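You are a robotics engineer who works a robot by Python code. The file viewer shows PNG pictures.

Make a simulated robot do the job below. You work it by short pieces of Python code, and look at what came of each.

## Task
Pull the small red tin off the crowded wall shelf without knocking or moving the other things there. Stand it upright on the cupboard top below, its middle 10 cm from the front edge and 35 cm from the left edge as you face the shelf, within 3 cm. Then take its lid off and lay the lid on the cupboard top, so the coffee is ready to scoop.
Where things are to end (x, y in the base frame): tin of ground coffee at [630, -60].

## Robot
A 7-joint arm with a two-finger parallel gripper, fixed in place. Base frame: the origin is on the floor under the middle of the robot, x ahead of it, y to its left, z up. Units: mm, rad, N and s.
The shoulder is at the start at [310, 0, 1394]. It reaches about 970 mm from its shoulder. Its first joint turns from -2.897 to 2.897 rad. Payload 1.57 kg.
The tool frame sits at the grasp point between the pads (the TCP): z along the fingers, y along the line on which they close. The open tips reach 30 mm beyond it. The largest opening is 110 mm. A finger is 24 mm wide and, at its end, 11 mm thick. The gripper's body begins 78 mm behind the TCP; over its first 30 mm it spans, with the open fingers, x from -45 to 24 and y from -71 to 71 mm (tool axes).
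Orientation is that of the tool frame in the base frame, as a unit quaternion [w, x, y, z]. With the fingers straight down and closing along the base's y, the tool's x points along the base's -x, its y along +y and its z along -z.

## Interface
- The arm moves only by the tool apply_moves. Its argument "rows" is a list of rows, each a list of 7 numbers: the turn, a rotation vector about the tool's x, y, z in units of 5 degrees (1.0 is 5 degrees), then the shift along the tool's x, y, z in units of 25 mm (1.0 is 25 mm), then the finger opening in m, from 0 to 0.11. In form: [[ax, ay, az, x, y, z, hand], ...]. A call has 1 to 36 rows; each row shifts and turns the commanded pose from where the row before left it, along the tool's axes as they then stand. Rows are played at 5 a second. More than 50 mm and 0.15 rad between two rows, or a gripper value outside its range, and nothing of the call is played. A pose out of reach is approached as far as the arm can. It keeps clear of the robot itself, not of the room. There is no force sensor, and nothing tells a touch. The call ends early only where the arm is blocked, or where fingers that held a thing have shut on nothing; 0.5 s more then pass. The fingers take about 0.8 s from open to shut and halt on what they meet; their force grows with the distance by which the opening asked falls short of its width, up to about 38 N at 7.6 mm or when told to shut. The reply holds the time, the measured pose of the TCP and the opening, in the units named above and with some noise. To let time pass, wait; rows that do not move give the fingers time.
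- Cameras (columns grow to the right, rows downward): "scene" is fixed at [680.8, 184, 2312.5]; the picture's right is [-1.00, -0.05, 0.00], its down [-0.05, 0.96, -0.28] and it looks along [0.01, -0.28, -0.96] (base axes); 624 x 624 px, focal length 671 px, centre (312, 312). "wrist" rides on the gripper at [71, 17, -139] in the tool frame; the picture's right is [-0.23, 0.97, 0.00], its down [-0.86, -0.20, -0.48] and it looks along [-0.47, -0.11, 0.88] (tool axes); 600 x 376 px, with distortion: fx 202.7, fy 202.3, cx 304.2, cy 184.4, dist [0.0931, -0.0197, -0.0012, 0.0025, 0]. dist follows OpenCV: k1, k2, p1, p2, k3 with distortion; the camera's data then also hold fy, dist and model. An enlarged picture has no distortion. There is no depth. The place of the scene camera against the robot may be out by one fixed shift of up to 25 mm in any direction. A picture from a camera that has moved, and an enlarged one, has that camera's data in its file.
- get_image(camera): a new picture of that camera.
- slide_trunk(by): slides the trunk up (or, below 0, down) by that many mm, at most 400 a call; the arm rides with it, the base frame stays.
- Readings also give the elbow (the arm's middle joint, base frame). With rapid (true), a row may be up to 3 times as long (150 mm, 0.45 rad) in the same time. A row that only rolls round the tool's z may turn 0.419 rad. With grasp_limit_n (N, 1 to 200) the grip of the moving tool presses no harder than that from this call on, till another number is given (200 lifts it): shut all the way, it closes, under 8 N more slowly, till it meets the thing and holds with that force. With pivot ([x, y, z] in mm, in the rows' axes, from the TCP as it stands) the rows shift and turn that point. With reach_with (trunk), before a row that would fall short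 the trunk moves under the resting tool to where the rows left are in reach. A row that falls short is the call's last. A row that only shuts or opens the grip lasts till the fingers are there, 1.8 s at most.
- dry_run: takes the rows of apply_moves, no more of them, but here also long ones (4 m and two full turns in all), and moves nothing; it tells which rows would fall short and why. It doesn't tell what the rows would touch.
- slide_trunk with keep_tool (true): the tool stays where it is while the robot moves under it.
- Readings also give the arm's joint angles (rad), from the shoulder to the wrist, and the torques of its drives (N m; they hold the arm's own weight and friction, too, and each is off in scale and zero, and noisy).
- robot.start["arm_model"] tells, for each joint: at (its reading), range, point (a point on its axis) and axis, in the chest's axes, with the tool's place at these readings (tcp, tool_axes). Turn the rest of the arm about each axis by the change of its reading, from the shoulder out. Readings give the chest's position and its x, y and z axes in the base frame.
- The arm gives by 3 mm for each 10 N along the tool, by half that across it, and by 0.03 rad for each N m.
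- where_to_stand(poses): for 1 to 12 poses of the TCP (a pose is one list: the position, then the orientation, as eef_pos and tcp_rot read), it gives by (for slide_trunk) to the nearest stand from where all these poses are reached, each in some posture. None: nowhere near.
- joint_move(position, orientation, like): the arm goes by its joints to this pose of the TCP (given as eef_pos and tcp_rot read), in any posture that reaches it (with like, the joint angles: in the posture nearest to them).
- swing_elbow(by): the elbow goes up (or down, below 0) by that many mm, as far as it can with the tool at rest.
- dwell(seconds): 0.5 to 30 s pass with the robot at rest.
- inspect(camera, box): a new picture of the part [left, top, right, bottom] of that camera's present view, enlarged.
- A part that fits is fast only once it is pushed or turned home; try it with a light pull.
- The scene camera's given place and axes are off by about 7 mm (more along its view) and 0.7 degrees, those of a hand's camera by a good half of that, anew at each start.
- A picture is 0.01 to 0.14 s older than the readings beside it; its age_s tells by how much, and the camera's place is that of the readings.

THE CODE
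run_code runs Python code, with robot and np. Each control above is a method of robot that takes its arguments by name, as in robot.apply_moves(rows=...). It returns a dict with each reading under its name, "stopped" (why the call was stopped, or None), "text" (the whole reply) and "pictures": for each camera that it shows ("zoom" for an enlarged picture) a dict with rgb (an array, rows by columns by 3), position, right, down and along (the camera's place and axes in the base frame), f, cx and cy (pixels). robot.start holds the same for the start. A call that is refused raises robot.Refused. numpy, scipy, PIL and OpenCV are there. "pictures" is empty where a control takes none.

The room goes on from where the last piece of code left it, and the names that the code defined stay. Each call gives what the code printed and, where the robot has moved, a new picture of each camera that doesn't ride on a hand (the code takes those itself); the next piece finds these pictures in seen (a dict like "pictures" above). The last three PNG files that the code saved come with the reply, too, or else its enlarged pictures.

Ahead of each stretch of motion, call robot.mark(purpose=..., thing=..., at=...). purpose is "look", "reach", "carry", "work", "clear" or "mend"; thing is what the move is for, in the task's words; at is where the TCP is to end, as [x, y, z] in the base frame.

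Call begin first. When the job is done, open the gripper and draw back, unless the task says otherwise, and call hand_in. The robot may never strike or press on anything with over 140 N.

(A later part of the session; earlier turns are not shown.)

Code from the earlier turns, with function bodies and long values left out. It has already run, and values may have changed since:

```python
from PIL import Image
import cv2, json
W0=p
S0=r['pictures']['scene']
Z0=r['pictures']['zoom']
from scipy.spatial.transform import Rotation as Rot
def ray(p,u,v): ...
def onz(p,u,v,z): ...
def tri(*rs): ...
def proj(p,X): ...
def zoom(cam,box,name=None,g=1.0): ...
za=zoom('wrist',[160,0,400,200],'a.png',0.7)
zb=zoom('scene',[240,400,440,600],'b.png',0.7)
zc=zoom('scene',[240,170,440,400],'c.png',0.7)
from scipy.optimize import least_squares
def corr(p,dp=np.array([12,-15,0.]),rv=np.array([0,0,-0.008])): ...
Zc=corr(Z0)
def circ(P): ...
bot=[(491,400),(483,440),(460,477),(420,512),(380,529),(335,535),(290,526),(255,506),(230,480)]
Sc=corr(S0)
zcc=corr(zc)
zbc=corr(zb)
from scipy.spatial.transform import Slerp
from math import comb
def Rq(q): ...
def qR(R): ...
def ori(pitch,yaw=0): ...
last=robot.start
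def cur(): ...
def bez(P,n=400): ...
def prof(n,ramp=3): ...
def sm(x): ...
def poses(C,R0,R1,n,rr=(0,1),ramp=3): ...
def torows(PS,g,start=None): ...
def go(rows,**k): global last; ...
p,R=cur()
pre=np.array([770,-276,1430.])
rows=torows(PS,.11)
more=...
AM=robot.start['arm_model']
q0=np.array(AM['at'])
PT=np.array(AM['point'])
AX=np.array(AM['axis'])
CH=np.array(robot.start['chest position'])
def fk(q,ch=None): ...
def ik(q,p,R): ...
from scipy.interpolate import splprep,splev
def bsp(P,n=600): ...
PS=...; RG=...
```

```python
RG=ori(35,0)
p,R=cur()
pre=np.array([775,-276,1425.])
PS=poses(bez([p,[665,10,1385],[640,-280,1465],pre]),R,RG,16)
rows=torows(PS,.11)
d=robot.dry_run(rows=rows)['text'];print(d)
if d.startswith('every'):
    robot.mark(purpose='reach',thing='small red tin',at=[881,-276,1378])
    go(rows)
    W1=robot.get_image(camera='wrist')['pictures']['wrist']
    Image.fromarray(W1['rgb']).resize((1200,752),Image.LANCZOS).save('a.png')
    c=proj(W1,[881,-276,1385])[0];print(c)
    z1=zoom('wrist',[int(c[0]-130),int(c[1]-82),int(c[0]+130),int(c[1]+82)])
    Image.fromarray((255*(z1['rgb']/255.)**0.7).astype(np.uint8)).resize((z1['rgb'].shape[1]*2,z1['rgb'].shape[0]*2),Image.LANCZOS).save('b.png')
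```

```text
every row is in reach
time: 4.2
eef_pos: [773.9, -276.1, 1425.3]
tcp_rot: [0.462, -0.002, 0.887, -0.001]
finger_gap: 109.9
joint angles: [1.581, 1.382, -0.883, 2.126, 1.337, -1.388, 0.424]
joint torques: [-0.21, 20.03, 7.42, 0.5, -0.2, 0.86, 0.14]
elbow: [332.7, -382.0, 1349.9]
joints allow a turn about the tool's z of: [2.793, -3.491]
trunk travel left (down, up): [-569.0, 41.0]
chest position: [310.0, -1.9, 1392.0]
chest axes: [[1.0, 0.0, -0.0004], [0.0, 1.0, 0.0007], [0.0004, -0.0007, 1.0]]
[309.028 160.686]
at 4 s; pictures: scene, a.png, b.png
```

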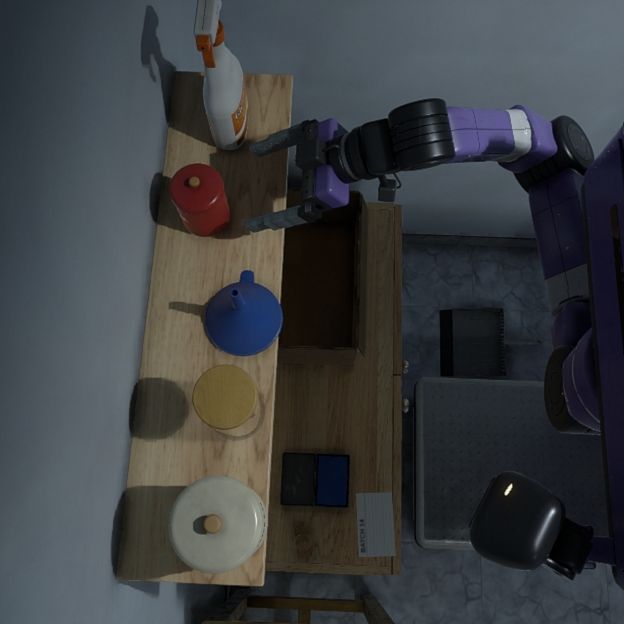

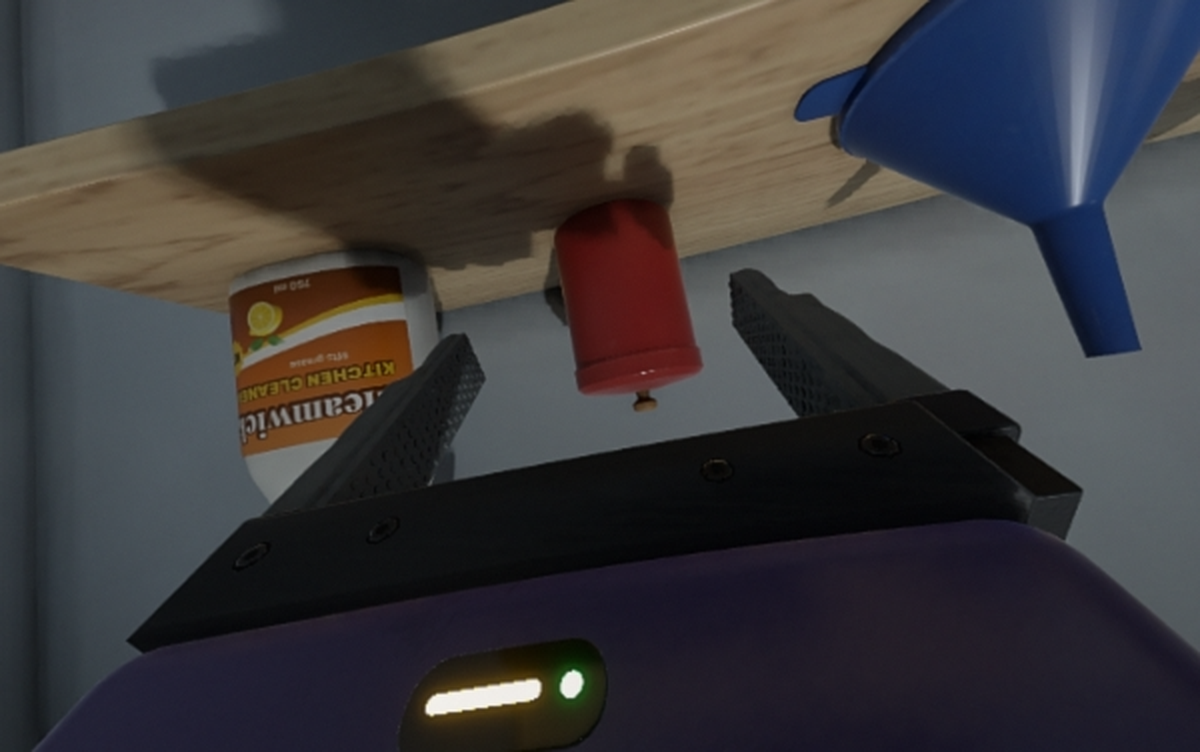

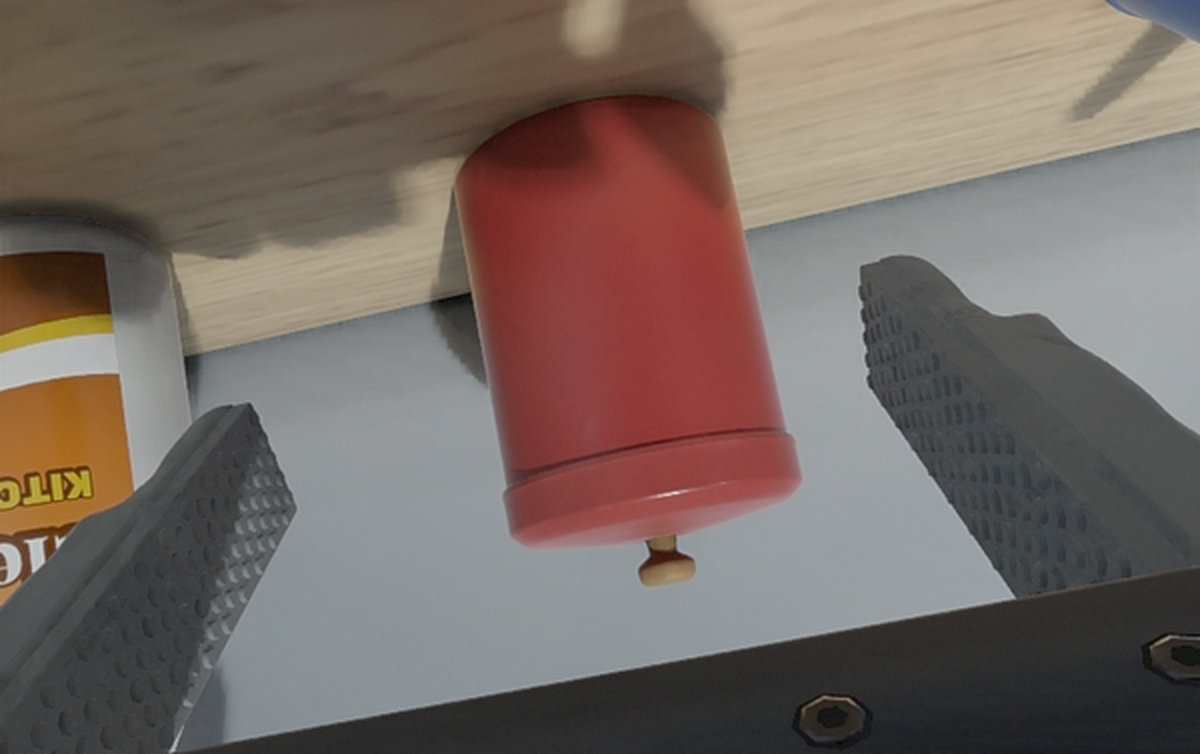

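```python
p,R=cur()
print('knob',tri(ray(z1,667/2,571/2),ray(Zc,277,203)))
print('spout',tri(ray(W1,1113/2,353/2),ray(Sc,235,292.5)))
def onx(pc,u,v,x):
    o,d=ray(pc,u,v);return o+d*(x-o[0])/d[0]
for n,a in [('bl',(455,190)),('br',(722,130)),('tl',(506,480)),('tr',(784,425)),('lidl',(503,497)),('lidr',(794,437)),('lidtl',(511,535)),('lidtr',(801,478)),('knobbase',(661,537)),('knobl',(639,574)),('knobr',(695,567)),('knobtop',(669,585)),('knob under',(664,555))]:
    print(n,onx(z1,a[0]/2,a[1]/2,881))
print('front bottom',onx(z1,590/2,99/2,843),'lid seam',onx(z1,648/2,447/2,842))
print('shelf back',onx(z1,900/2,194/2,958),'shelf front',onx(W1,520/2,77/2,756))
tips=p+R.apply([[12,55,30],[-12,55,30],[12,-55,30],[-12,-55,30]])
print(proj(z1,tips)*2)
zs=zoom('scene',[160,110,330,280]);zsc=corr(zs)
im=np.ascontiguousarray((255*(zs['rgb']/255.)**0.6).astype(np.uint8));im=cv2.resize(im,None,fx=2,fy=2,interpolation=cv2.INTER_CUBIC)
for u,v in proj(zsc,tips)*2: cv2.circle(im,(int(u),int(v)),3,(0,255,0),-1)
Image.fromarray(im).save('a.png')
zt=zoom('scene',[240,320,440,520],'b.png',0.6)
```

```text
knob (array([ 880.424, -272.136, 1443.854]), [3.1, 3.1])
spout (array([ 803.973, -102.607, 1457.089]), [5.9, 5.9])
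bl [ 881.    -308.919 1321.304]
br [ 881.    -229.801 1322.378]
tl [ 881.    -309.086 1408.823]
tr [ 881.   -230.25 1409.25]
lidl [ 881.    -310.787 1413.411]
lidr [ 881.    -228.302 1413.051]
lidtl [ 881.    -310.429 1424.425]
lidtr [ 881.    -228.794 1424.461]
knobbase [ 881.    -269.207 1432.984]
knobl [ 881.    -277.103 1441.829]
knobr [ 881.    -261.679 1442.798]
knobtop [ 881.    -269.593 1446.299]
knob under [ 881.    -269.353 1437.996]
front bottom [ 843.    -264.179 1324.513] lid seam [ 842.    -266.744 1413.492]
shelf back [ 958.    -164.47  1324.755] shelf front [ 756.    -286.869 1319.142]
[[862.366 275.454]
 [873.424 394.541]
 [291.721 402.415]
 [334.918 506.923]]
at 4 s; pictures: a.png, b.png
```

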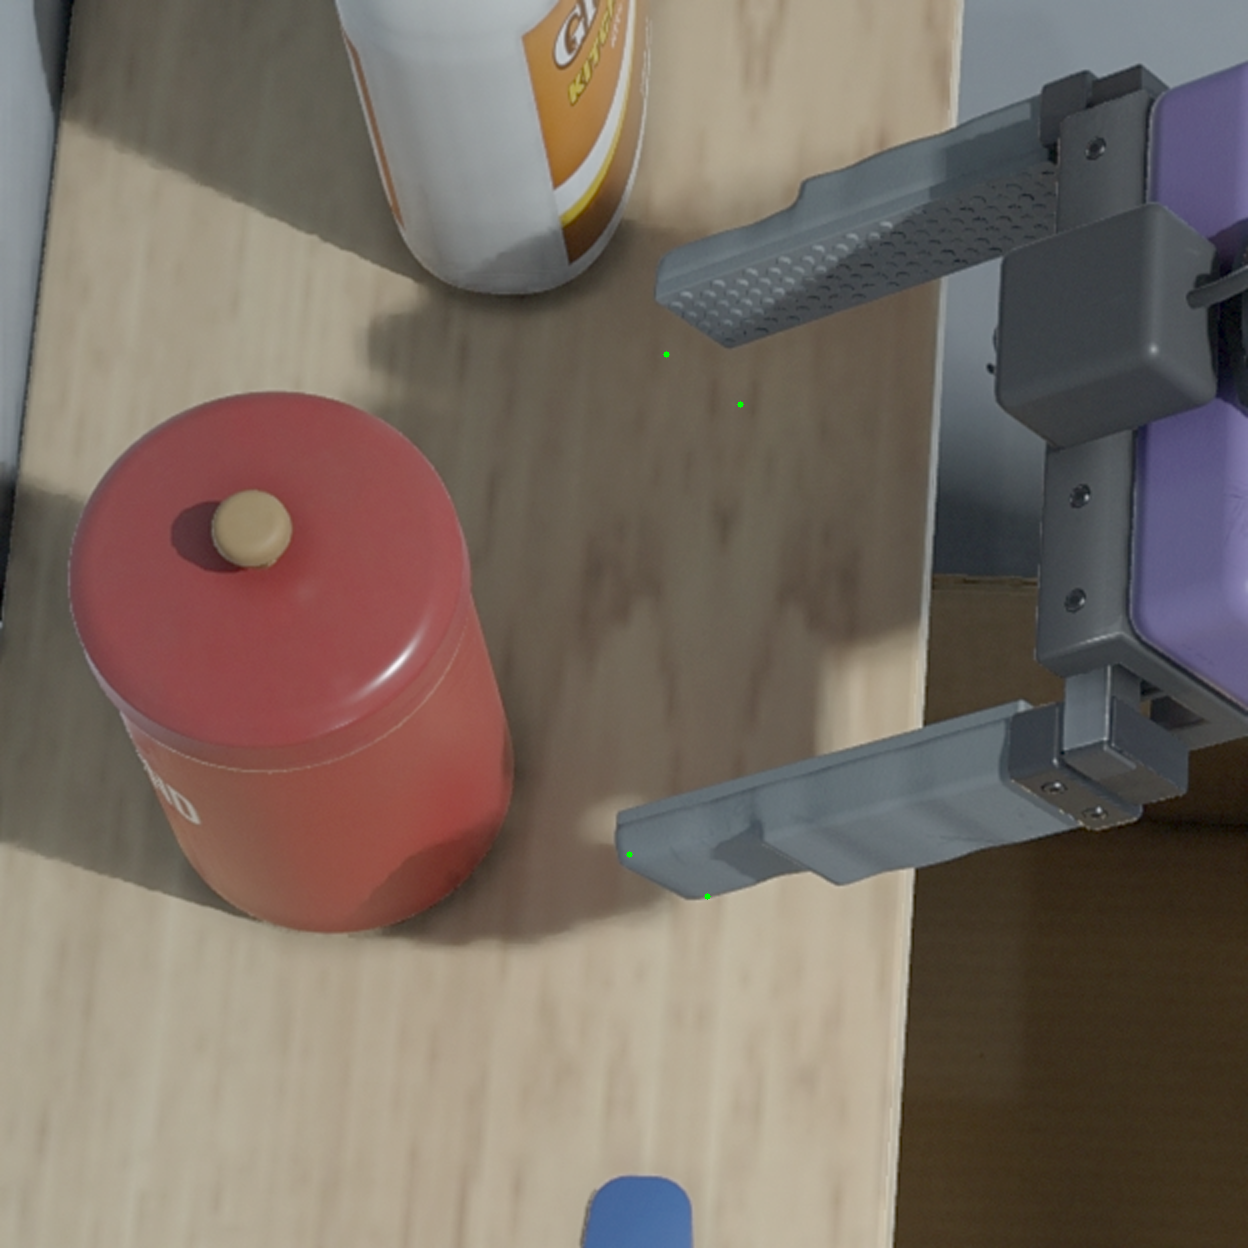

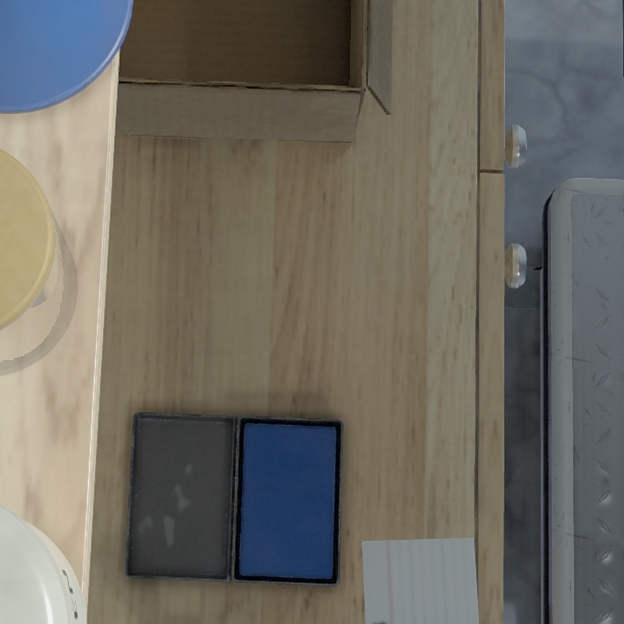

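```python
T0=(np.array(robot.start['eef_pos']),Rq(robot.start['tcp_rot']));T1=cur()
def wc(pc,T,x):
    R=T[1];return corr(pc,R.apply(x[6:9]),R.apply(x[9:12]))
def sc(pc,x): return corr(pc,x[0:3],x[3:6])
def cam(pc,T,x): return sc(pc,x) if T is None else wc(pc,T,x)
shared={
'knob':[(z1,T1,667/2,571/2,.7),(Z0,None,277,203,2)],
'spout':[(W1,T1,1113/2,353/2,.7),(S0,None,235,292.5,.6)],
'shelfc':[(W0,T0,526,176,1),(S0,None,264,585.5,.6)],
'tab':[(W1,T1,795/2,110/2,1.5),(zs,None,319,588,2)],
'boxc':[(za,T0,121,166,1),(zc,None,355,484,2)],
'fflap':[(za,T0,140,143,1),(zc,None,381,507,2)],
'seam':[(za,T0,156,81,1),(zc,None,457,555,1.5)],
'c1':[(za,T0,350,96,1),(zb,None,362,291,1.5)],
'c2':[(za,T0,334,31,1),(zb,None,473,288,1.5)],
'c3':[(za,T0,439,64,1),(zb,None,372,490,1.5)],
}
# finger tips: (pic,Tcam,Ttool,sx,sy,gap,u,v,sigma)
fobs=[(z1,T1,T1,1,1,110,861/2,265/2,1.5),(z1,T1,T1,-1,1,110,869/2,385/2,1.5),(z1,T1,T1,1,-1,110,250/2,403/2,1.5),(z1,T1,T1,-1,-1,110,296/2,510/2,1.5),
(zs,None,T1,-1,-1,110,656/2,300/2,1.5),(zs,None,T1,1,-1,110,729/2,348/2,1.5),(zs,None,T1,-1,1,110,617/2,816/2,1.5)]
extra=[]
def BA():
    names=list(shared)
    x0=np.r_[12,-10,0,0,0,-.008,np.zeros(6),0,30,12]
    X0=[tri(*[ray(cam(a,T,x0),u,v) for a,T,u,v,s in shared[n]])[0] for n in names]
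    def res(x):
        r=[x[0:3]/16,x[3:6]/.01,x[6:9]/5,x[9:12]/.006,[x[12]/.7,(x[13]-30)/1.5,(x[14]-12)/.7]]
        P=dict(zip(names,x[15:].reshape(-1,3)))
        for n in names:
            for a,T,u,v,s in shared[n]: r.append((proj(cam(a,T,x),P[n])[0]-[u,v])/s)
        for a,T,Tt,sx,sy,g,u,v,s in fobs:
            r.append((proj(cam(a,T,x),Tt[0]+Tt[1].apply([sx*x[14],sy*(g/2+x[12]),x[13]]))[0]-[u,v])/s)
        r.append([P[n][2]-P['c1'][2] for n in['c2','c3']]);r.append([(P['seam'][2]-P['c1'][2])/2])
        for f in extra:r.append(f(x,P))
        return np.concatenate(r)
    s=least_squares(res,np.r_[x0,np.ravel(X0)],x_scale='jac')
    sd=np.sqrt(np.diag(np.linalg.inv(s.jac.T@s.jac)))
    print('cost',2*s.cost,len(s.fun)-len(s.x));print(s.x[:15]);print(sd[:15])
    for i,n in enumerate(names):print(n,s.x[15+3*i:18+3*i],sd[15+3*i:18+3*i].round(1))
    return s.x[:15],dict(zip(names,s.x[15:].reshape(-1,3)))
X,P=BA()
z1c=wc(z1,T1,X);kx=P['knob'][0]
for n,a in [('bl',(455,190)),('br',(722,130)),('tl',(506,480)),('tr',(784,425)),('lidl',(503,497)),('lidr',(794,437)),('lidtl',(511,535)),('lidtr',(801,478)),('knobbase',(661,537)),('knobl',(639,574)),('knobr',(695,567)),('knobtop',(669,585)),('knob under',(664,555))]:
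    print(n,onx(z1c,a[0]/2,a[1]/2,kx))
fb=onx(z1c,590/2,99/2,kx-38);print(fb,circ([onz(sc(Z0,X),u,v,fb[2]) for u,v in bot]))
print('shelf front',onz(wc(W1,T1,X),260,38.5,fb[2]),onz(sc(zs,X),467,300,fb[2]))
```

```text
cost 15.246392087923025 27
[  7.586 -13.007 -18.659  -0.     -0.005  -0.01   -5.114   3.172   8.104
   0.     -0.001   0.002   0.849  29.685  11.536]
[4.977 6.058 3.293 0.005 0.005 0.003 1.023 0.89  1.633 0.004 0.005 0.003
 0.424 1.374 0.247]
knob [ 875.826 -265.926 1442.436] [1.5 0.4 1. ]
spout [ 804.455 -100.403 1454.913] [1.4 1.5 1.1]
shelfc [ 753.462  268.072 1332.146] [1.8 2.6 2.8]
tab [ 806.434 -177.297 1331.781] [1.4 1.  1.7]
boxc [ 618.841 -146.351  979.411] [2.1 3.5 8.2]
fflap [ 596.128 -146.084  907.533] [ 2.5  4.  10.6]
seam [ 525.708 -127.596  822.069] [3.  2.9 8.8]
c1 [603.917 130.53  822.077] [2.7 2.3 8.9]
c2 [528.32  125.82  822.111] [2.9 2.3 8.9]
c3 [594.969 257.175 822.046] [2.7 2.9 8.9]
bl [ 875.826 -303.053 1328.056]
br [ 875.826 -228.416 1329.196]
tl [ 875.826 -303.325 1410.619]
tr [ 875.826 -228.934 1411.125]
lidl [ 875.826 -304.937 1414.946]
lidr [ 875.826 -227.101 1414.712]
lidtl [ 875.826 -304.614 1425.34 ]
lidtr [ 875.826 -227.577 1425.476]
knobbase [ 875.826 -265.718 1433.467]
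knobl [ 875.826 -273.181 1441.805]
knobr [ 875.826 -258.626 1442.737]
knobtop [ 875.826 -266.099 1446.032]
knob under [ 875.826 -265.862 1438.197]
[ 837.826 -260.769 1332.299] (array([ 876.416, -266.018]), np.float64(37.04443613794067))
shelf front [ 751.099 -280.793 1332.299] [ 751.576 -310.898 1332.299]
at 4 s; pictures: none, as the robot has not moved
```

```python
p,R=cur();G=np.array([877,-266,1381.])
robot.mark(purpose='reach',thing='small red tin',at=G.tolist())
PS=poses(bez([p,[800,-266,1415],[840,-266,1395],G]),R,RG,8)
go(torows(PS,.11))
T2=cur()
W2=robot.get_image(camera='wrist')['pictures']['wrist']
def show(pc,name,pts=None,g=.7,s=2):
    im=np.ascontiguousarray((255*(pc['rgb']/255.)**g).astype(np.uint8));im=cv2.resize(im,None,fx=s,fy=s,interpolation=cv2.INTER_CUBIC)
    if pts is not None:
        for u,v in proj(pc,pts)*s: cv2.circle(im,(int(round(u)),int(round(v))),2,(0,255,0),-1)
    Image.fromarray(im).save(name)
def ring(c,r,n=24):
    a=np.linspace(0,2*np.pi,n,endpoint=False);return np.array(c)+np.c_[r*np.cos(a),r*np.sin(a),0*a]
show(wc(W2,T2,X),'a.png',np.r_[ring([876,-266,1331],37),ring([876,-266,1415],39)])
zs2=zoom('scene',[150,130,290,270]);show(sc(zs2,X),'b.png',None,s=1)
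```

```text
time: 6.1
eef_pos: [878.9, -265.2, 1381.9]
tcp_rot: [0.461, 0.002, 0.888, -0.002]
finger_gap: 109.9
joint angles: [1.381, 1.36, -1.014, 1.944, 1.138, -1.293, 0.428]
joint torques: [-0.08, 20.63, 8.43, 2.54, -0.32, 1.04, 0.15]
elbow: [411.8, -365.4, 1333.8]
joints allow a turn about the tool's z of: [3.142, -3.665]
trunk travel left (down, up): [-569.0, 41.0]
chest position: [310.2, -1.8, 1391.9]
chest axes: [[1.0, 0.0, -0.0006], [0.0, 1.0, 0.0007], [0.0006, -0.0007, 1.0]]
at 6 s; pictures: scene, a.png, b.png
```

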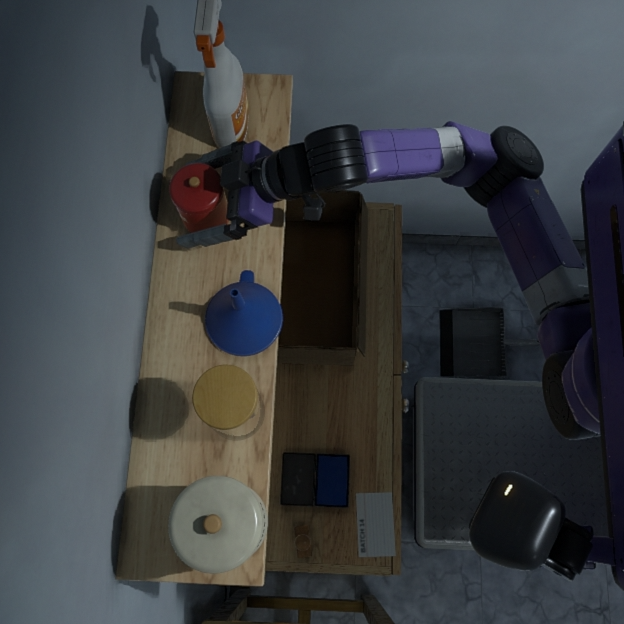

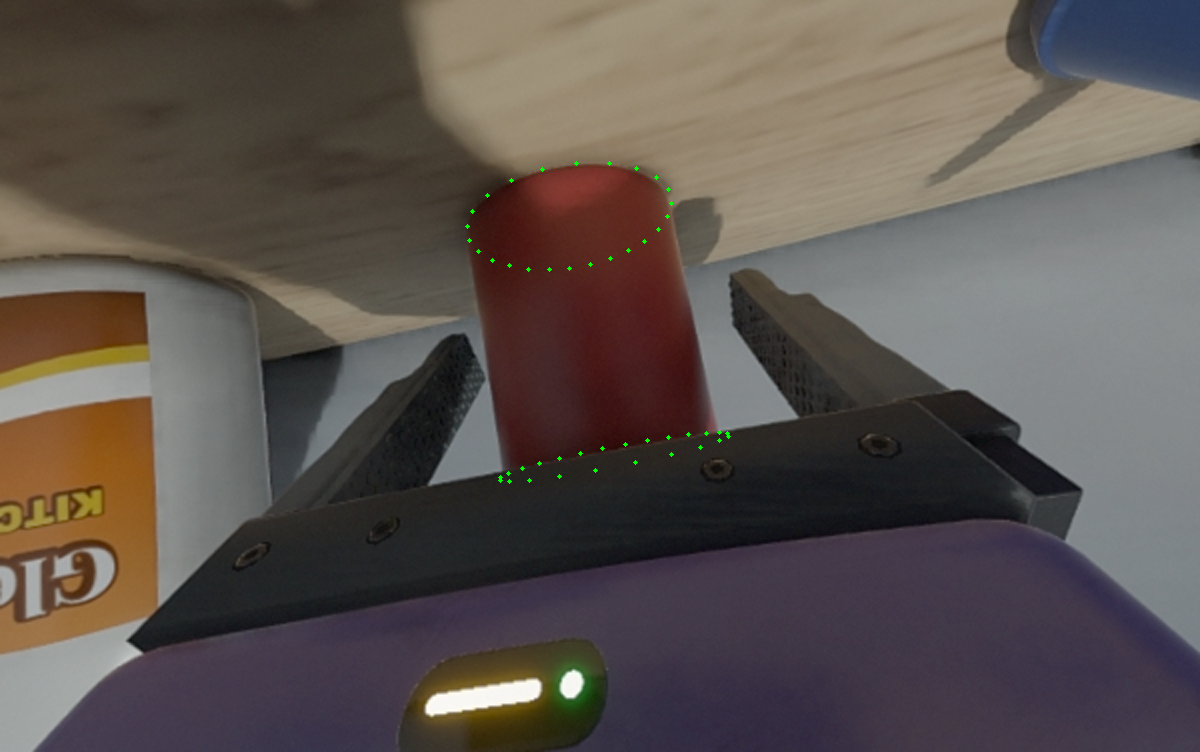

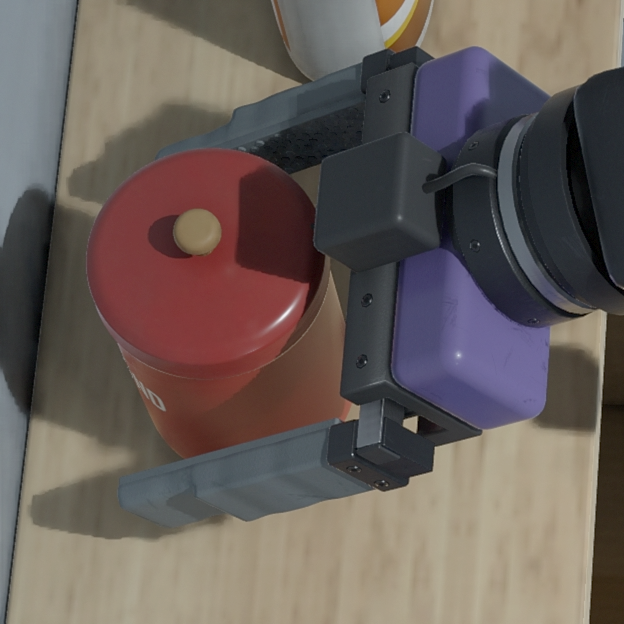

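```python
go([[0,0,0,0,0,0,0.0]],grasp_limit_n=28)
p,R=cur();TG=(p,R)
H=np.array([640,-56,945.])
C=bsp([p,p+[-3,0,28],[685,-276,1410],[682,-280,1180],[720,-210,1085],[730,-45,1068],[655,-52,1000],H])
PS=poses(C,R,RG,31,ramp=4)
rows=torows(PS,0.0)
print(robot.dry_run(rows=rows)['text'])
for a,b in PS: print(a.round(),np.linalg.norm(a-b.apply([0,0,243])-[310,0,1393]).round())
```

```text
time: 8.3
eef_pos: [877.8, -265.1, 1381.8]
tcp_rot: [0.459, 0.002, 0.888, 0.0]
finger_gap: 73.8
joint angles: [1.384, 1.372, -1.021, 1.937, 1.15, -1.285, 0.431]
joint torques: [-0.21, 21.42, 9.35, 2.24, -0.37, 1.21, 0.13]
elbow: [410.2, -363.8, 1336.7]
joints allow a turn about the tool's z of: [3.142, -3.665]
trunk travel left (down, up): [-569.0, 41.0]
chest position: [310.2, -1.9, 1391.8]
chest axes: [[1.0, 0.0, -0.0006], [0.0, 1.0, 0.0007], [0.0006, -0.0007, 1.0]]
every row is in reach
[ 877. -265. 1386.] 473.0
[ 869. -266. 1395.] 470.0
[ 852. -266. 1403.] 460.0
[ 826. -268. 1408.] 443.0
[ 797. -270. 1410.] 425.0
[ 767. -271. 1409.] 406.0
[ 739. -273. 1403.] 387.0
[ 714. -275. 1387.] 368.0
[ 697. -276. 1364.] 352.0
[ 688. -277. 1336.] 340.0
[ 684. -278. 1307.] 333.0
[ 683. -278. 1277.] 329.0
[ 684. -277. 1248.] 328.0
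[ 685. -274. 1219.] 328.0
[ 688. -269. 1190.] 329.0
[ 692. -261. 1162.] 332.0
[ 699. -248. 1137.] 334.0
[ 708. -230. 1116.] 334.0
[ 715. -206. 1099.] 330.0
[ 720. -180. 1087.] 323.0
[ 723. -152. 1080.] 315.0
[ 725. -123. 1076.] 305.0
[ 725.  -94. 1071.] 298.0
[ 719.  -67. 1062.] 292.0
[ 704.  -50. 1045.] 290.0
[ 683.  -49. 1024.] 292.0
[ 665.  -52. 1001.] 301.0
[652. -53. 978.] 315.0
[645. -55. 960.] 328.0
[641. -56. 949.] 336.0
[640. -56. 945.] 340.0
at 8 s; pictures: scene
```

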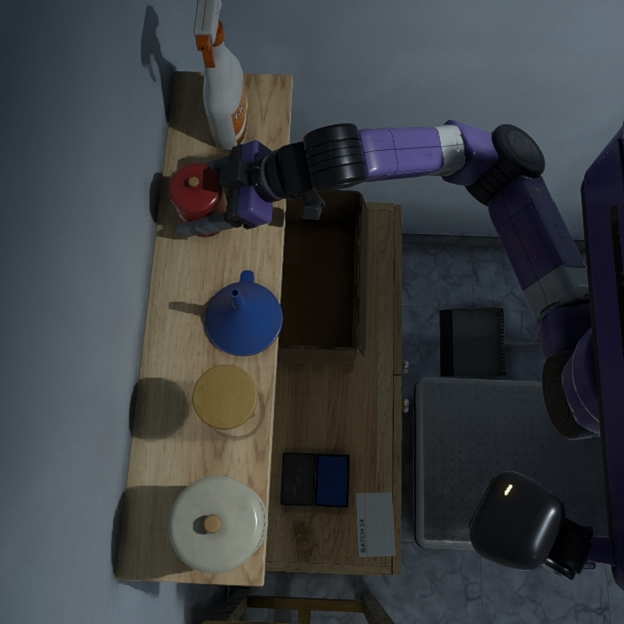

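```python
C=bsp([p,p+[-3,0,35],[760,-272,1422],[672,-280,1415],[678,-282,1180],[720,-210,1090],[730,-45,1072],[655,-52,1000],H])
PS=poses(C,R,RG,32,ramp=4)
rows=torows(PS,0.0)
d=robot.dry_run(rows=rows)['text'];print(d)
cl=[np.hypot(max(0,751-(a[0]+38)),max(0,a[2]-51-1331,1305-(a[2]+65))) for a in C if a[0]<800]
print('min shelf clearance',min(cl))
if d.startswith('every') and min(cl)>22:
    robot.mark(purpose='carry',thing='small red tin',at=[631,-59,875])
    go(rows)
    T3=cur()
    W3=robot.get_image(camera='wrist')['pictures']['wrist']
    show(wc(W3,T3,X),'a.png',[P[k] for k in ['boxc','fflap']])
    zs3=zoom('scene',[260,320,420,480]);show(sc(zs3,X),'b.png',None,s=2,g=.6)
```

```text
every row is in reach
min shelf clearance 28.942074270200145
time: 11.0
eef_pos: [706.4, -274.9, 1414.1]
tcp_rot: [0.461, 0.003, 0.887, 0.001]
finger_gap: 46.4
joint angles: [1.559, 1.168, -0.646, 2.272, 1.339, -1.667, 0.375]
joint torques: [-0.25, 19.98, 4.73, 0.95, -0.24, 0.94, 0.08]
elbow: [339.6, -360.9, 1269.8]
joints allow a turn about the tool's z of: [2.618, -3.316]
trunk travel left (down, up): [-569.0, 41.0]
chest position: [310.1, -1.1, 1392.9]
chest axes: [[1.0, 0.0, -0.0004], [0.0, 1.0, 0.0007], [0.0004, -0.0007, 1.0]]
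stopped in row 9: the held thing left the tool; the commanded pose is now the measured one
at 12 s; pictures: scene, a.png, b.png
```

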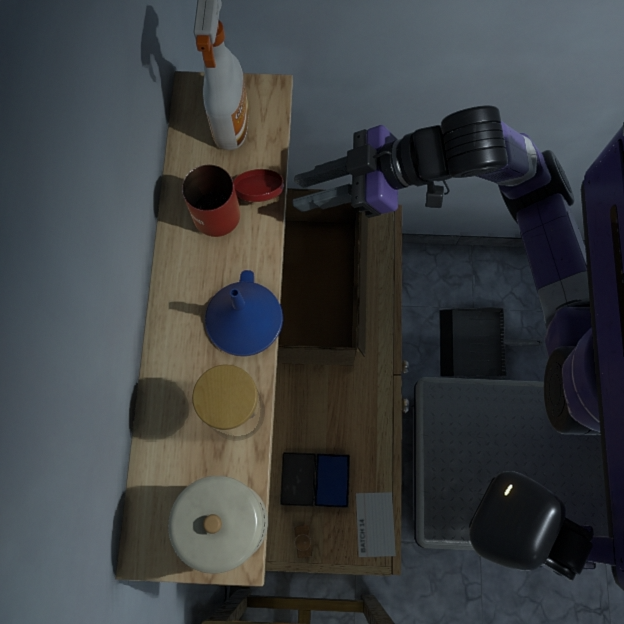

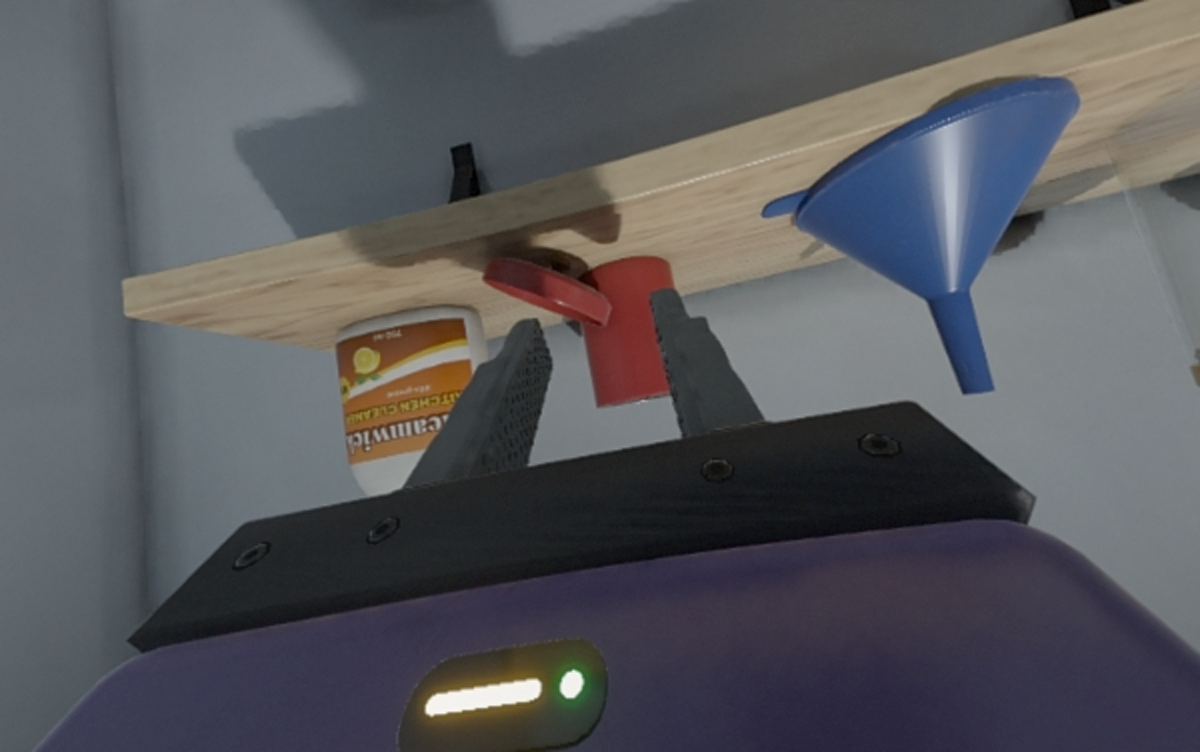

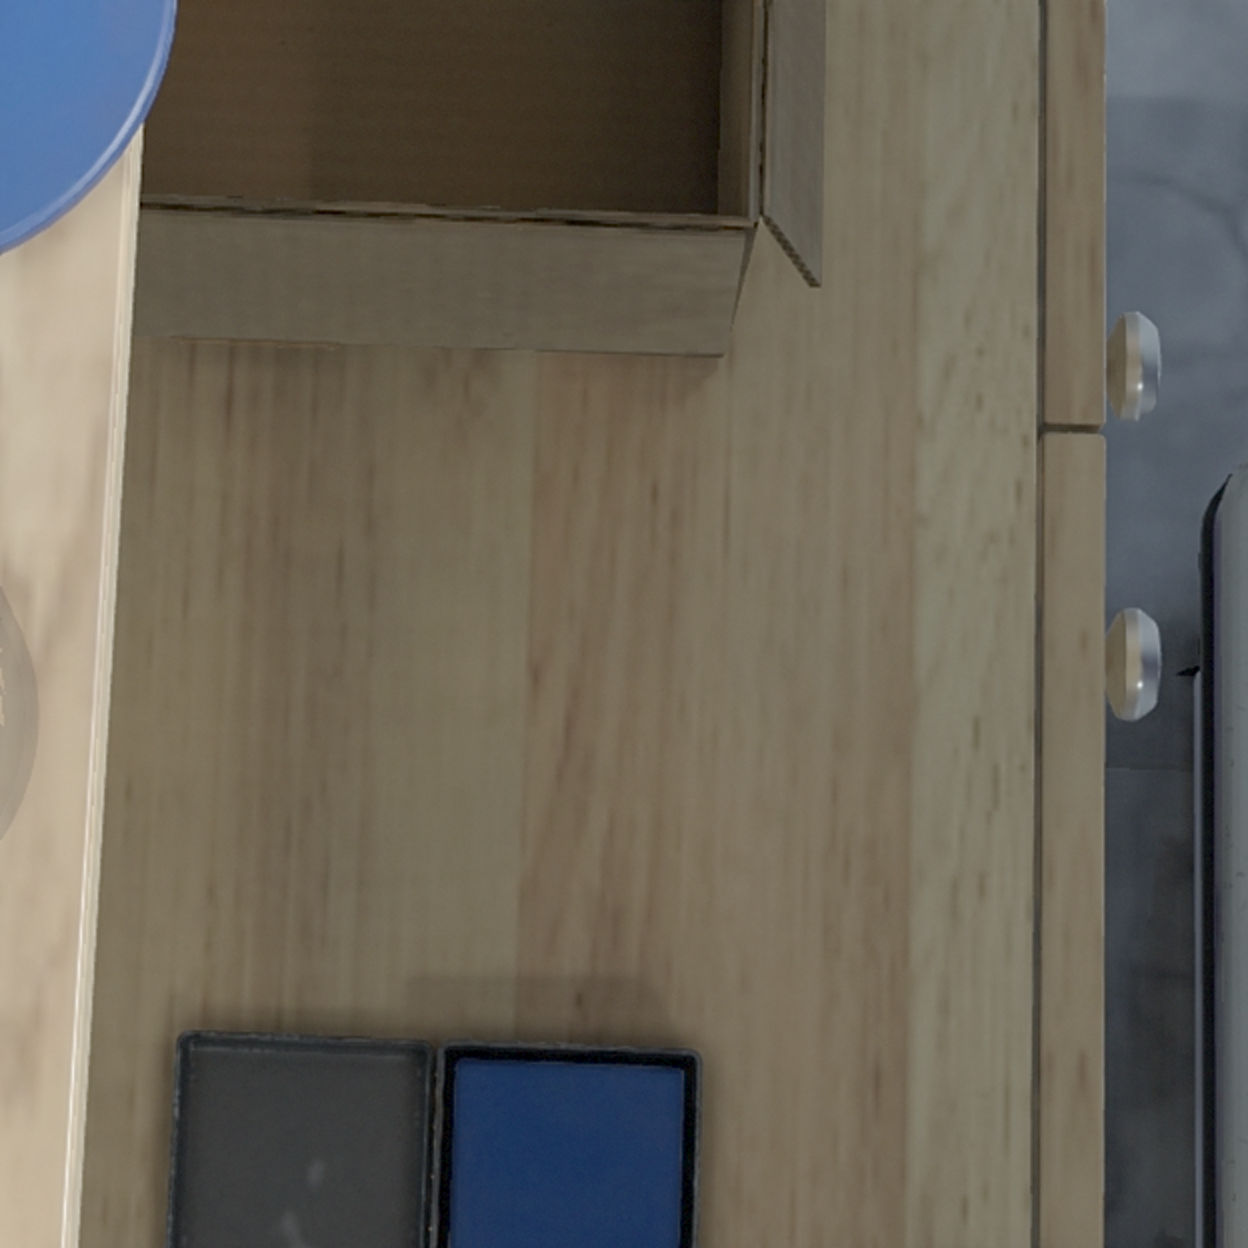

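```python
zs4=zoom('scene',[175,140,295,260]);show(sc(zs4,X),'b.png',None,s=2,g=.55)
r=robot.inspect(camera='wrist',box=[215,105,375,215]);print(r['text'])
z4=r['pictures']['zoom'];show(z4,'a.png',g=.6)
print(z4['position'],W3['position'])
```

```text
3.45 times; it has an f, cx and cy of its own
[ 552.2 -260.6 1435.1] [ 552.  -260.4 1435. ]
at 12 s; pictures: b.png, a.png
```

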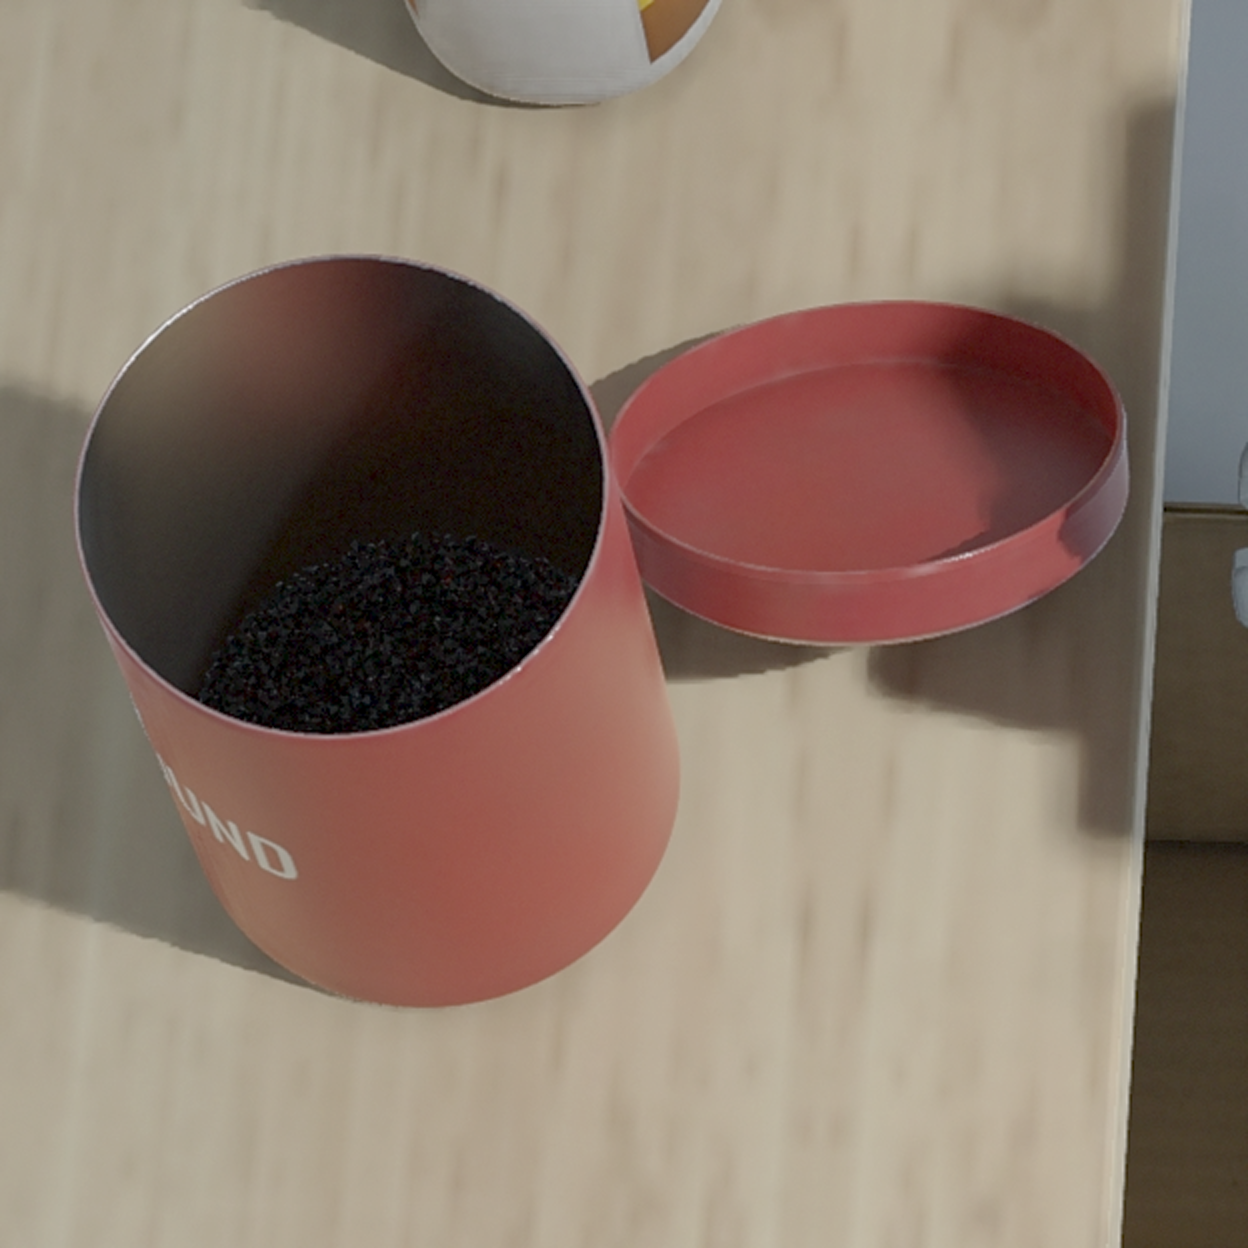

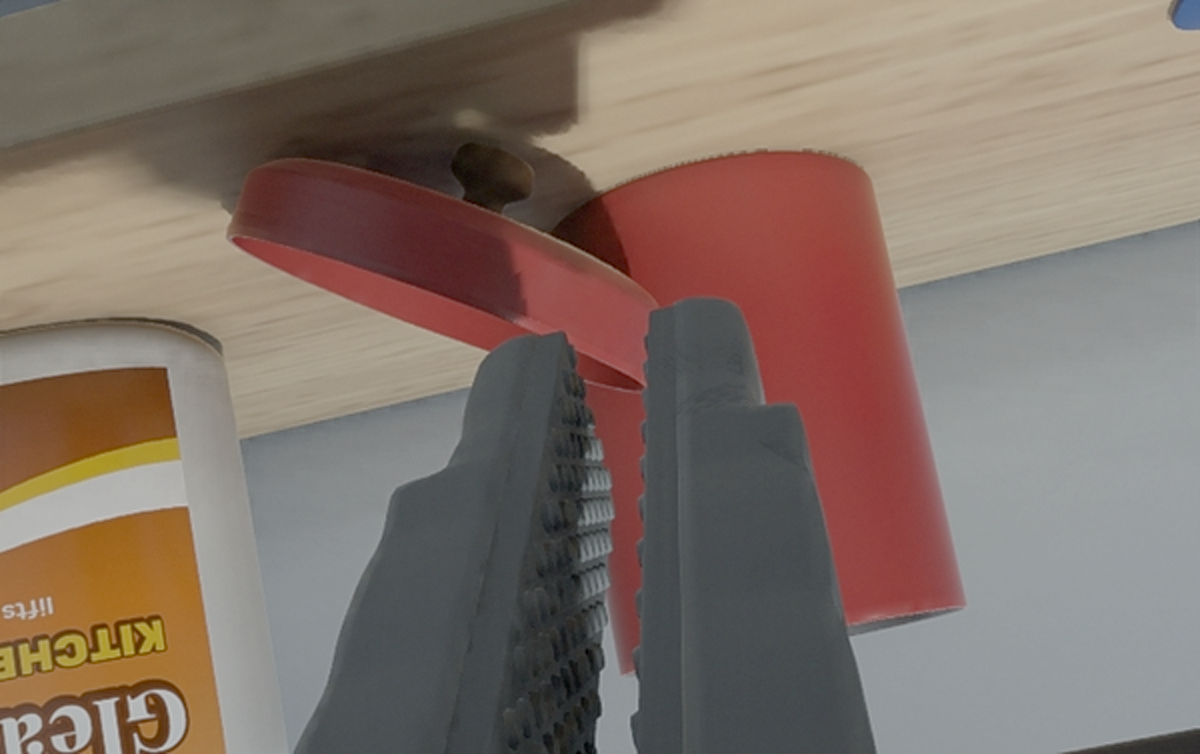

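```python
s4=sc(zs4,X);w4=wc(z4,T3,X)
b4=[(679,790),(668,850),(630,912),(570,965),(500,997),(430,1006),(360,997),(290,968),(240,925)]
print('tin base',circ([onz(s4,u/2,v/2,1331.5) for u,v in b4]))
t4=[(75,500),(100,405),(170,315),(260,267),(350,254),(450,272),(540,330),(595,410),(609,490),(590,580),(530,665),(440,722),(330,741),(220,718),(130,655),(88,575)]
for z in[1420,1425,1430]:print(z,circ([onz(s4,u/2,v/2,z) for u,v in t4]))
rimS=[(618,415),(660,372),(730,333),(810,308),(900,299),(990,311),(1070,346),(1115,392),(1122,430),(1100,478),(1050,517),(970,553),(880,571),(800,573),(720,560),(660,535),(625,500)]
rimW=[(228,237),(260,236),(330,250),(420,279),(500,313),(600,363),(640,387),(610,388),(470,346),(380,314),(300,280),(250,254)]
def nrm(a,b): n=np.array([a,b,1.]);return n/np.linalg.norm(n)
def circ3(c,n,r,m=720):
    e1=np.cross(n,[0,0,1.]);e1=e1/np.linalg.norm(e1);e2=np.cross(n,e1);a=np.linspace(0,2*np.pi,m,endpoint=False)[:,None]
    return c+r*(np.cos(a)*e1+np.sin(a)*e2)
def fitlid(obs,x0):
    def res(x):
        Q=circ3(x[:3],nrm(x[3],x[4]),x[5],3000);r=[]
        for pc,pts in obs:
            U=proj(pc,Q)
            for u in np.array(pts)/2:
                i=np.argmin(((U-u)**2).sum(1));t=U[(i+1)%len(U)]-U[i-1];t/=np.linalg.norm(t);d=u-U[i];r.append(t[0]*d[1]-t[1]*d[0])
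        return r
    s=least_squares(res,x0,x_scale=[1,1,1,.02,.02,1],diff_step=1e-5);print(s.x,np.std(s.fun));return s.x
L=fitlid([(s4,rimS),(w4,rimW)],[795,-300,1360,-.1,-.5,38.5])
n=nrm(L[3],L[4]);print(n,np.degrees(np.arccos(n[2])),np.degrees(np.arctan2(n[1],n[0])))
tc=circ([onz(s4,u/2,v/2,1331.5) for u,v in b4])[0]
for dd in[0,11]:
    Q=circ3(L[:3]-dd*n,n,L[5]);g=np.linalg.norm(Q[:,:2]-tc,axis=1);print(Q.min(0),Q.max(0),g.min()-37.1,Q[g.argmin()])
print([onx(w4,u/2,v/2,tc[0]) for u,v in[(965,606),(620,673),(872,185)]])
Wc=wc(W3,T3,X);print('bracket',onx(Wc,231,72,950),onx(Wc,232,100,950),onx(Wc,545,5,950))
```

```text
tin base (array([ 859.444, -267.114]), np.float64(36.814551536345704))
1420 (array([ 860.217, -269.183]), np.float64(37.07914922466467))
1425 (array([ 859.234, -266.665]), np.float64(36.866987344161934))
1430 (array([ 858.251, -264.146]), np.float64(36.65482546365548))
[ 795.258 -312.601 1359.994    0.067   -0.6     38.271] 2.190184040695214
[ 0.057 -0.514  0.856] 31.137622236225518 -83.66673102827168
[ 757.049 -345.431 1340.205] [ 833.466 -279.771 1379.784] 4.658411854485834 [ 826.961 -293.356 1369.437]
[ 756.422 -339.777 1330.79 ] [ 832.839 -274.118 1370.369] 1.7653490681333395 [ 827.577 -289.362 1358.943]
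[array([ 859.444, -232.659, 1424.505]), array([ 859.444, -306.844, 1423.914]), array([ 859.444, -232.405, 1331.473])]
bracket [ 950.    -410.434 1120.337] [ 950.    -418.825 1179.88 ] [ 950.     141.75  1175.537]
at 12 s; pictures: none, as the robot has not moved
```

```python
p,R=cur();G=np.array([861,-268,1391.])
robot.mark(purpose='mend',thing='small red tin',at=G.tolist())
PS=poses(bez([p,[760,-269,1432],[815,-268,1425],G]),R,RG,12,ramp=5)
for a,b in PS:print(a.round())
go(torows(PS,.104),grasp_limit_n=200)
T5=cur()
W5=robot.get_image(camera='wrist')['pictures']['wrist']
show(wc(W5,T5,X),'a.png',ring([859.4,-268,1331.5],37))
zs5=zoom('scene',[160,130,300,270]);show(sc(zs5,X),'b.png',None,s=1)
```

```text
[ 709. -275. 1415.]
[ 716. -274. 1417.]
[ 727. -273. 1420.]
[ 743. -272. 1422.]
[ 764. -270. 1424.]
[ 787. -269. 1422.]
[ 809. -269. 1417.]
[ 828. -268. 1410.]
[ 843. -268. 1403.]
[ 853. -268. 1397.]
[ 859. -268. 1393.]
[ 861. -268. 1391.]
time: 15.4
eef_pos: [861.5, -270.1, 1389.9]
tcp_rot: [0.461, -0.002, 0.887, -0.002]
finger_gap: 103.9
joint angles: [1.295, 1.218, -0.815, 1.972, 1.073, -1.492, 0.326]
joint torques: [-0.33, 21.91, 6.85, 2.78, -0.08, 1.05, 0.09]
elbow: [433.7, -344.9, 1286.5]
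joints allow a turn about the tool's z of: [3.142, -3.491]
trunk travel left (down, up): [-569.0, 41.0]
chest position: [310.1, -0.8, 1394.0]
chest axes: [[1.0, 0.0, -0.0005], [0.0, 1.0, 0.0006], [0.0005, -0.0006, 1.0]]
at 15 s; pictures: scene, a.png, b.png
```

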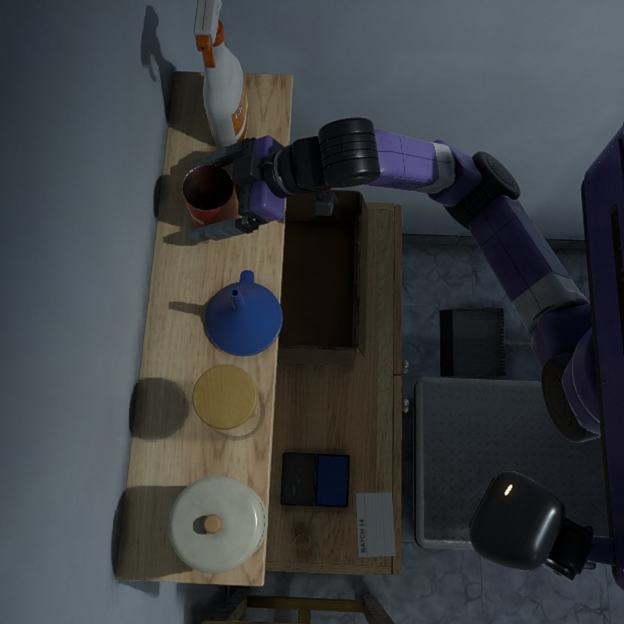

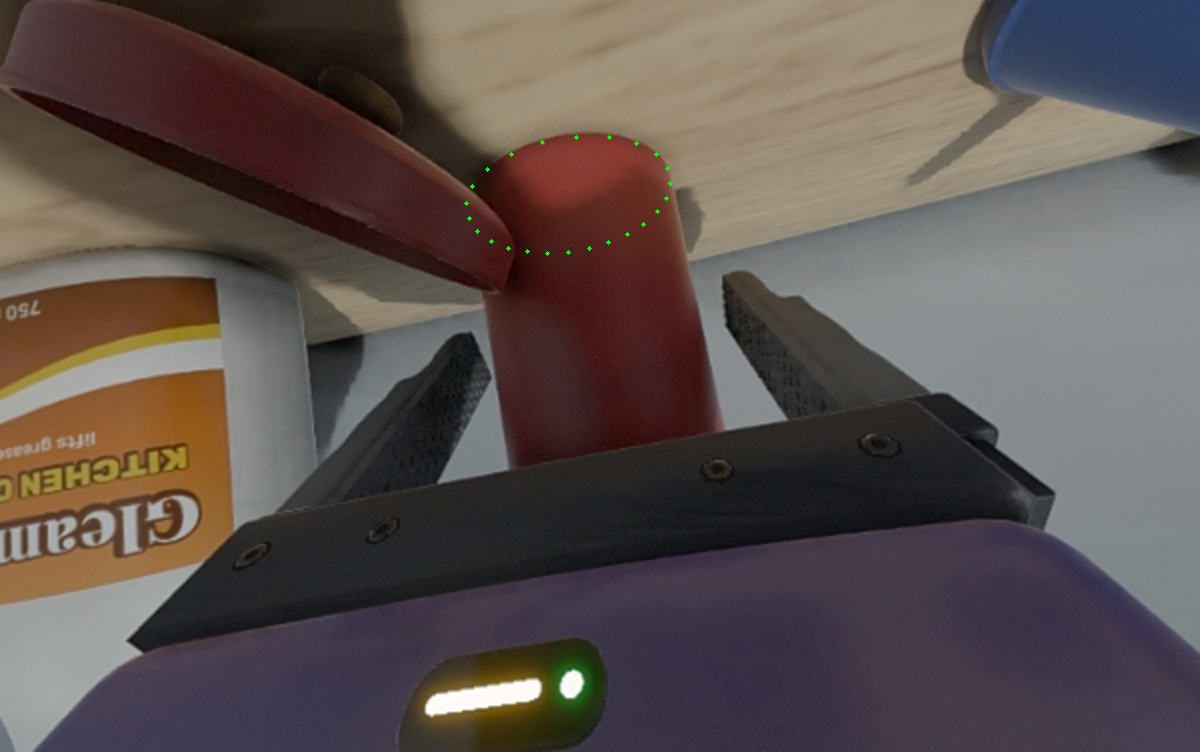

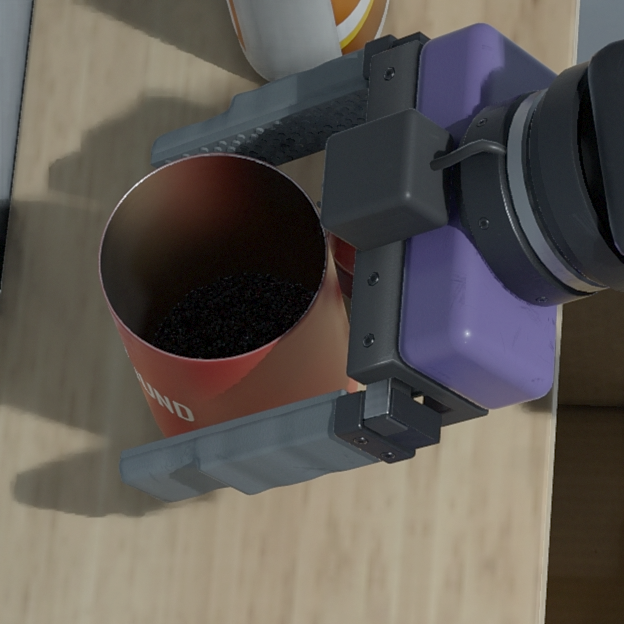

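```python
go([[0,0,0,0,3.3/25,0,.094],[0,0,0,0,0,0,.084],[0,0,0,0,0,0,0.0]])
TG=cur()
Wg=robot.get_image(camera='wrist')['pictures']['wrist']
p,R=cur()
robot.mark(purpose='carry',thing='small red tin',at=[631,-59,882])
go(torows(poses(bez([p,p+[1,1,8],p+[4,4,18]]),R,R,4,ramp=2),0.0))
T6=cur()
W6=robot.get_image(camera='wrist')['pictures']['wrist']
show(wc(Wg,TG,X),'a.png',ring([859.4,-267,1331.5],37))
show(wc(W6,T6,X),'b.png',ring([859.4,-267,1331.5]+T6[0]-TG[0],37))
```

```text
time: 17.1
eef_pos: [861.1, -266.1, 1390.1]
tcp_rot: [0.462, -0.001, 0.887, -0.001]
finger_gap: 72.1
joint angles: [1.292, 1.218, -0.815, 1.977, 1.072, -1.496, 0.335]
joint torques: [0.06, 20.29, 6.29, 3.04, 0.08, 0.43, 0.11]
elbow: [437.2, -343.2, 1289.1]
joints allow a turn about the tool's z of: [3.142, -3.491]
trunk travel left (down, up): [-569.0, 41.0]
chest position: [310.1, -0.8, 1393.9]
chest axes: [[1.0, 0.0, -0.0005], [0.0, 1.0, 0.0006], [0.0005, -0.0006, 1.0]]
time: 18.2
eef_pos: [865.9, -261.7, 1408.4]
tcp_rot: [0.462, -0.001, 0.887, 0.0]
finger_gap: 72.1
joint angles: [1.265, 1.258, -0.794, 1.95, 1.087, -1.513, 0.349]
joint torques: [-0.28, 21.83, 7.25, 2.99, -0.34, 1.2, 0.13]
elbow: [451.3, -345.1, 1304.1]
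joints allow a turn about the tool's z of: [2.967, -3.491]
trunk travel left (down, up): [-569.0, 41.0]
chest position: [310.2, -0.8, 1393.9]
chest axes: [[1.0, 0.0, -0.0006], [0.0, 1.0, 0.0006], [0.0006, -0.0006, 1.0]]
at 18 s; pictures: scene, a.png, b.png
```

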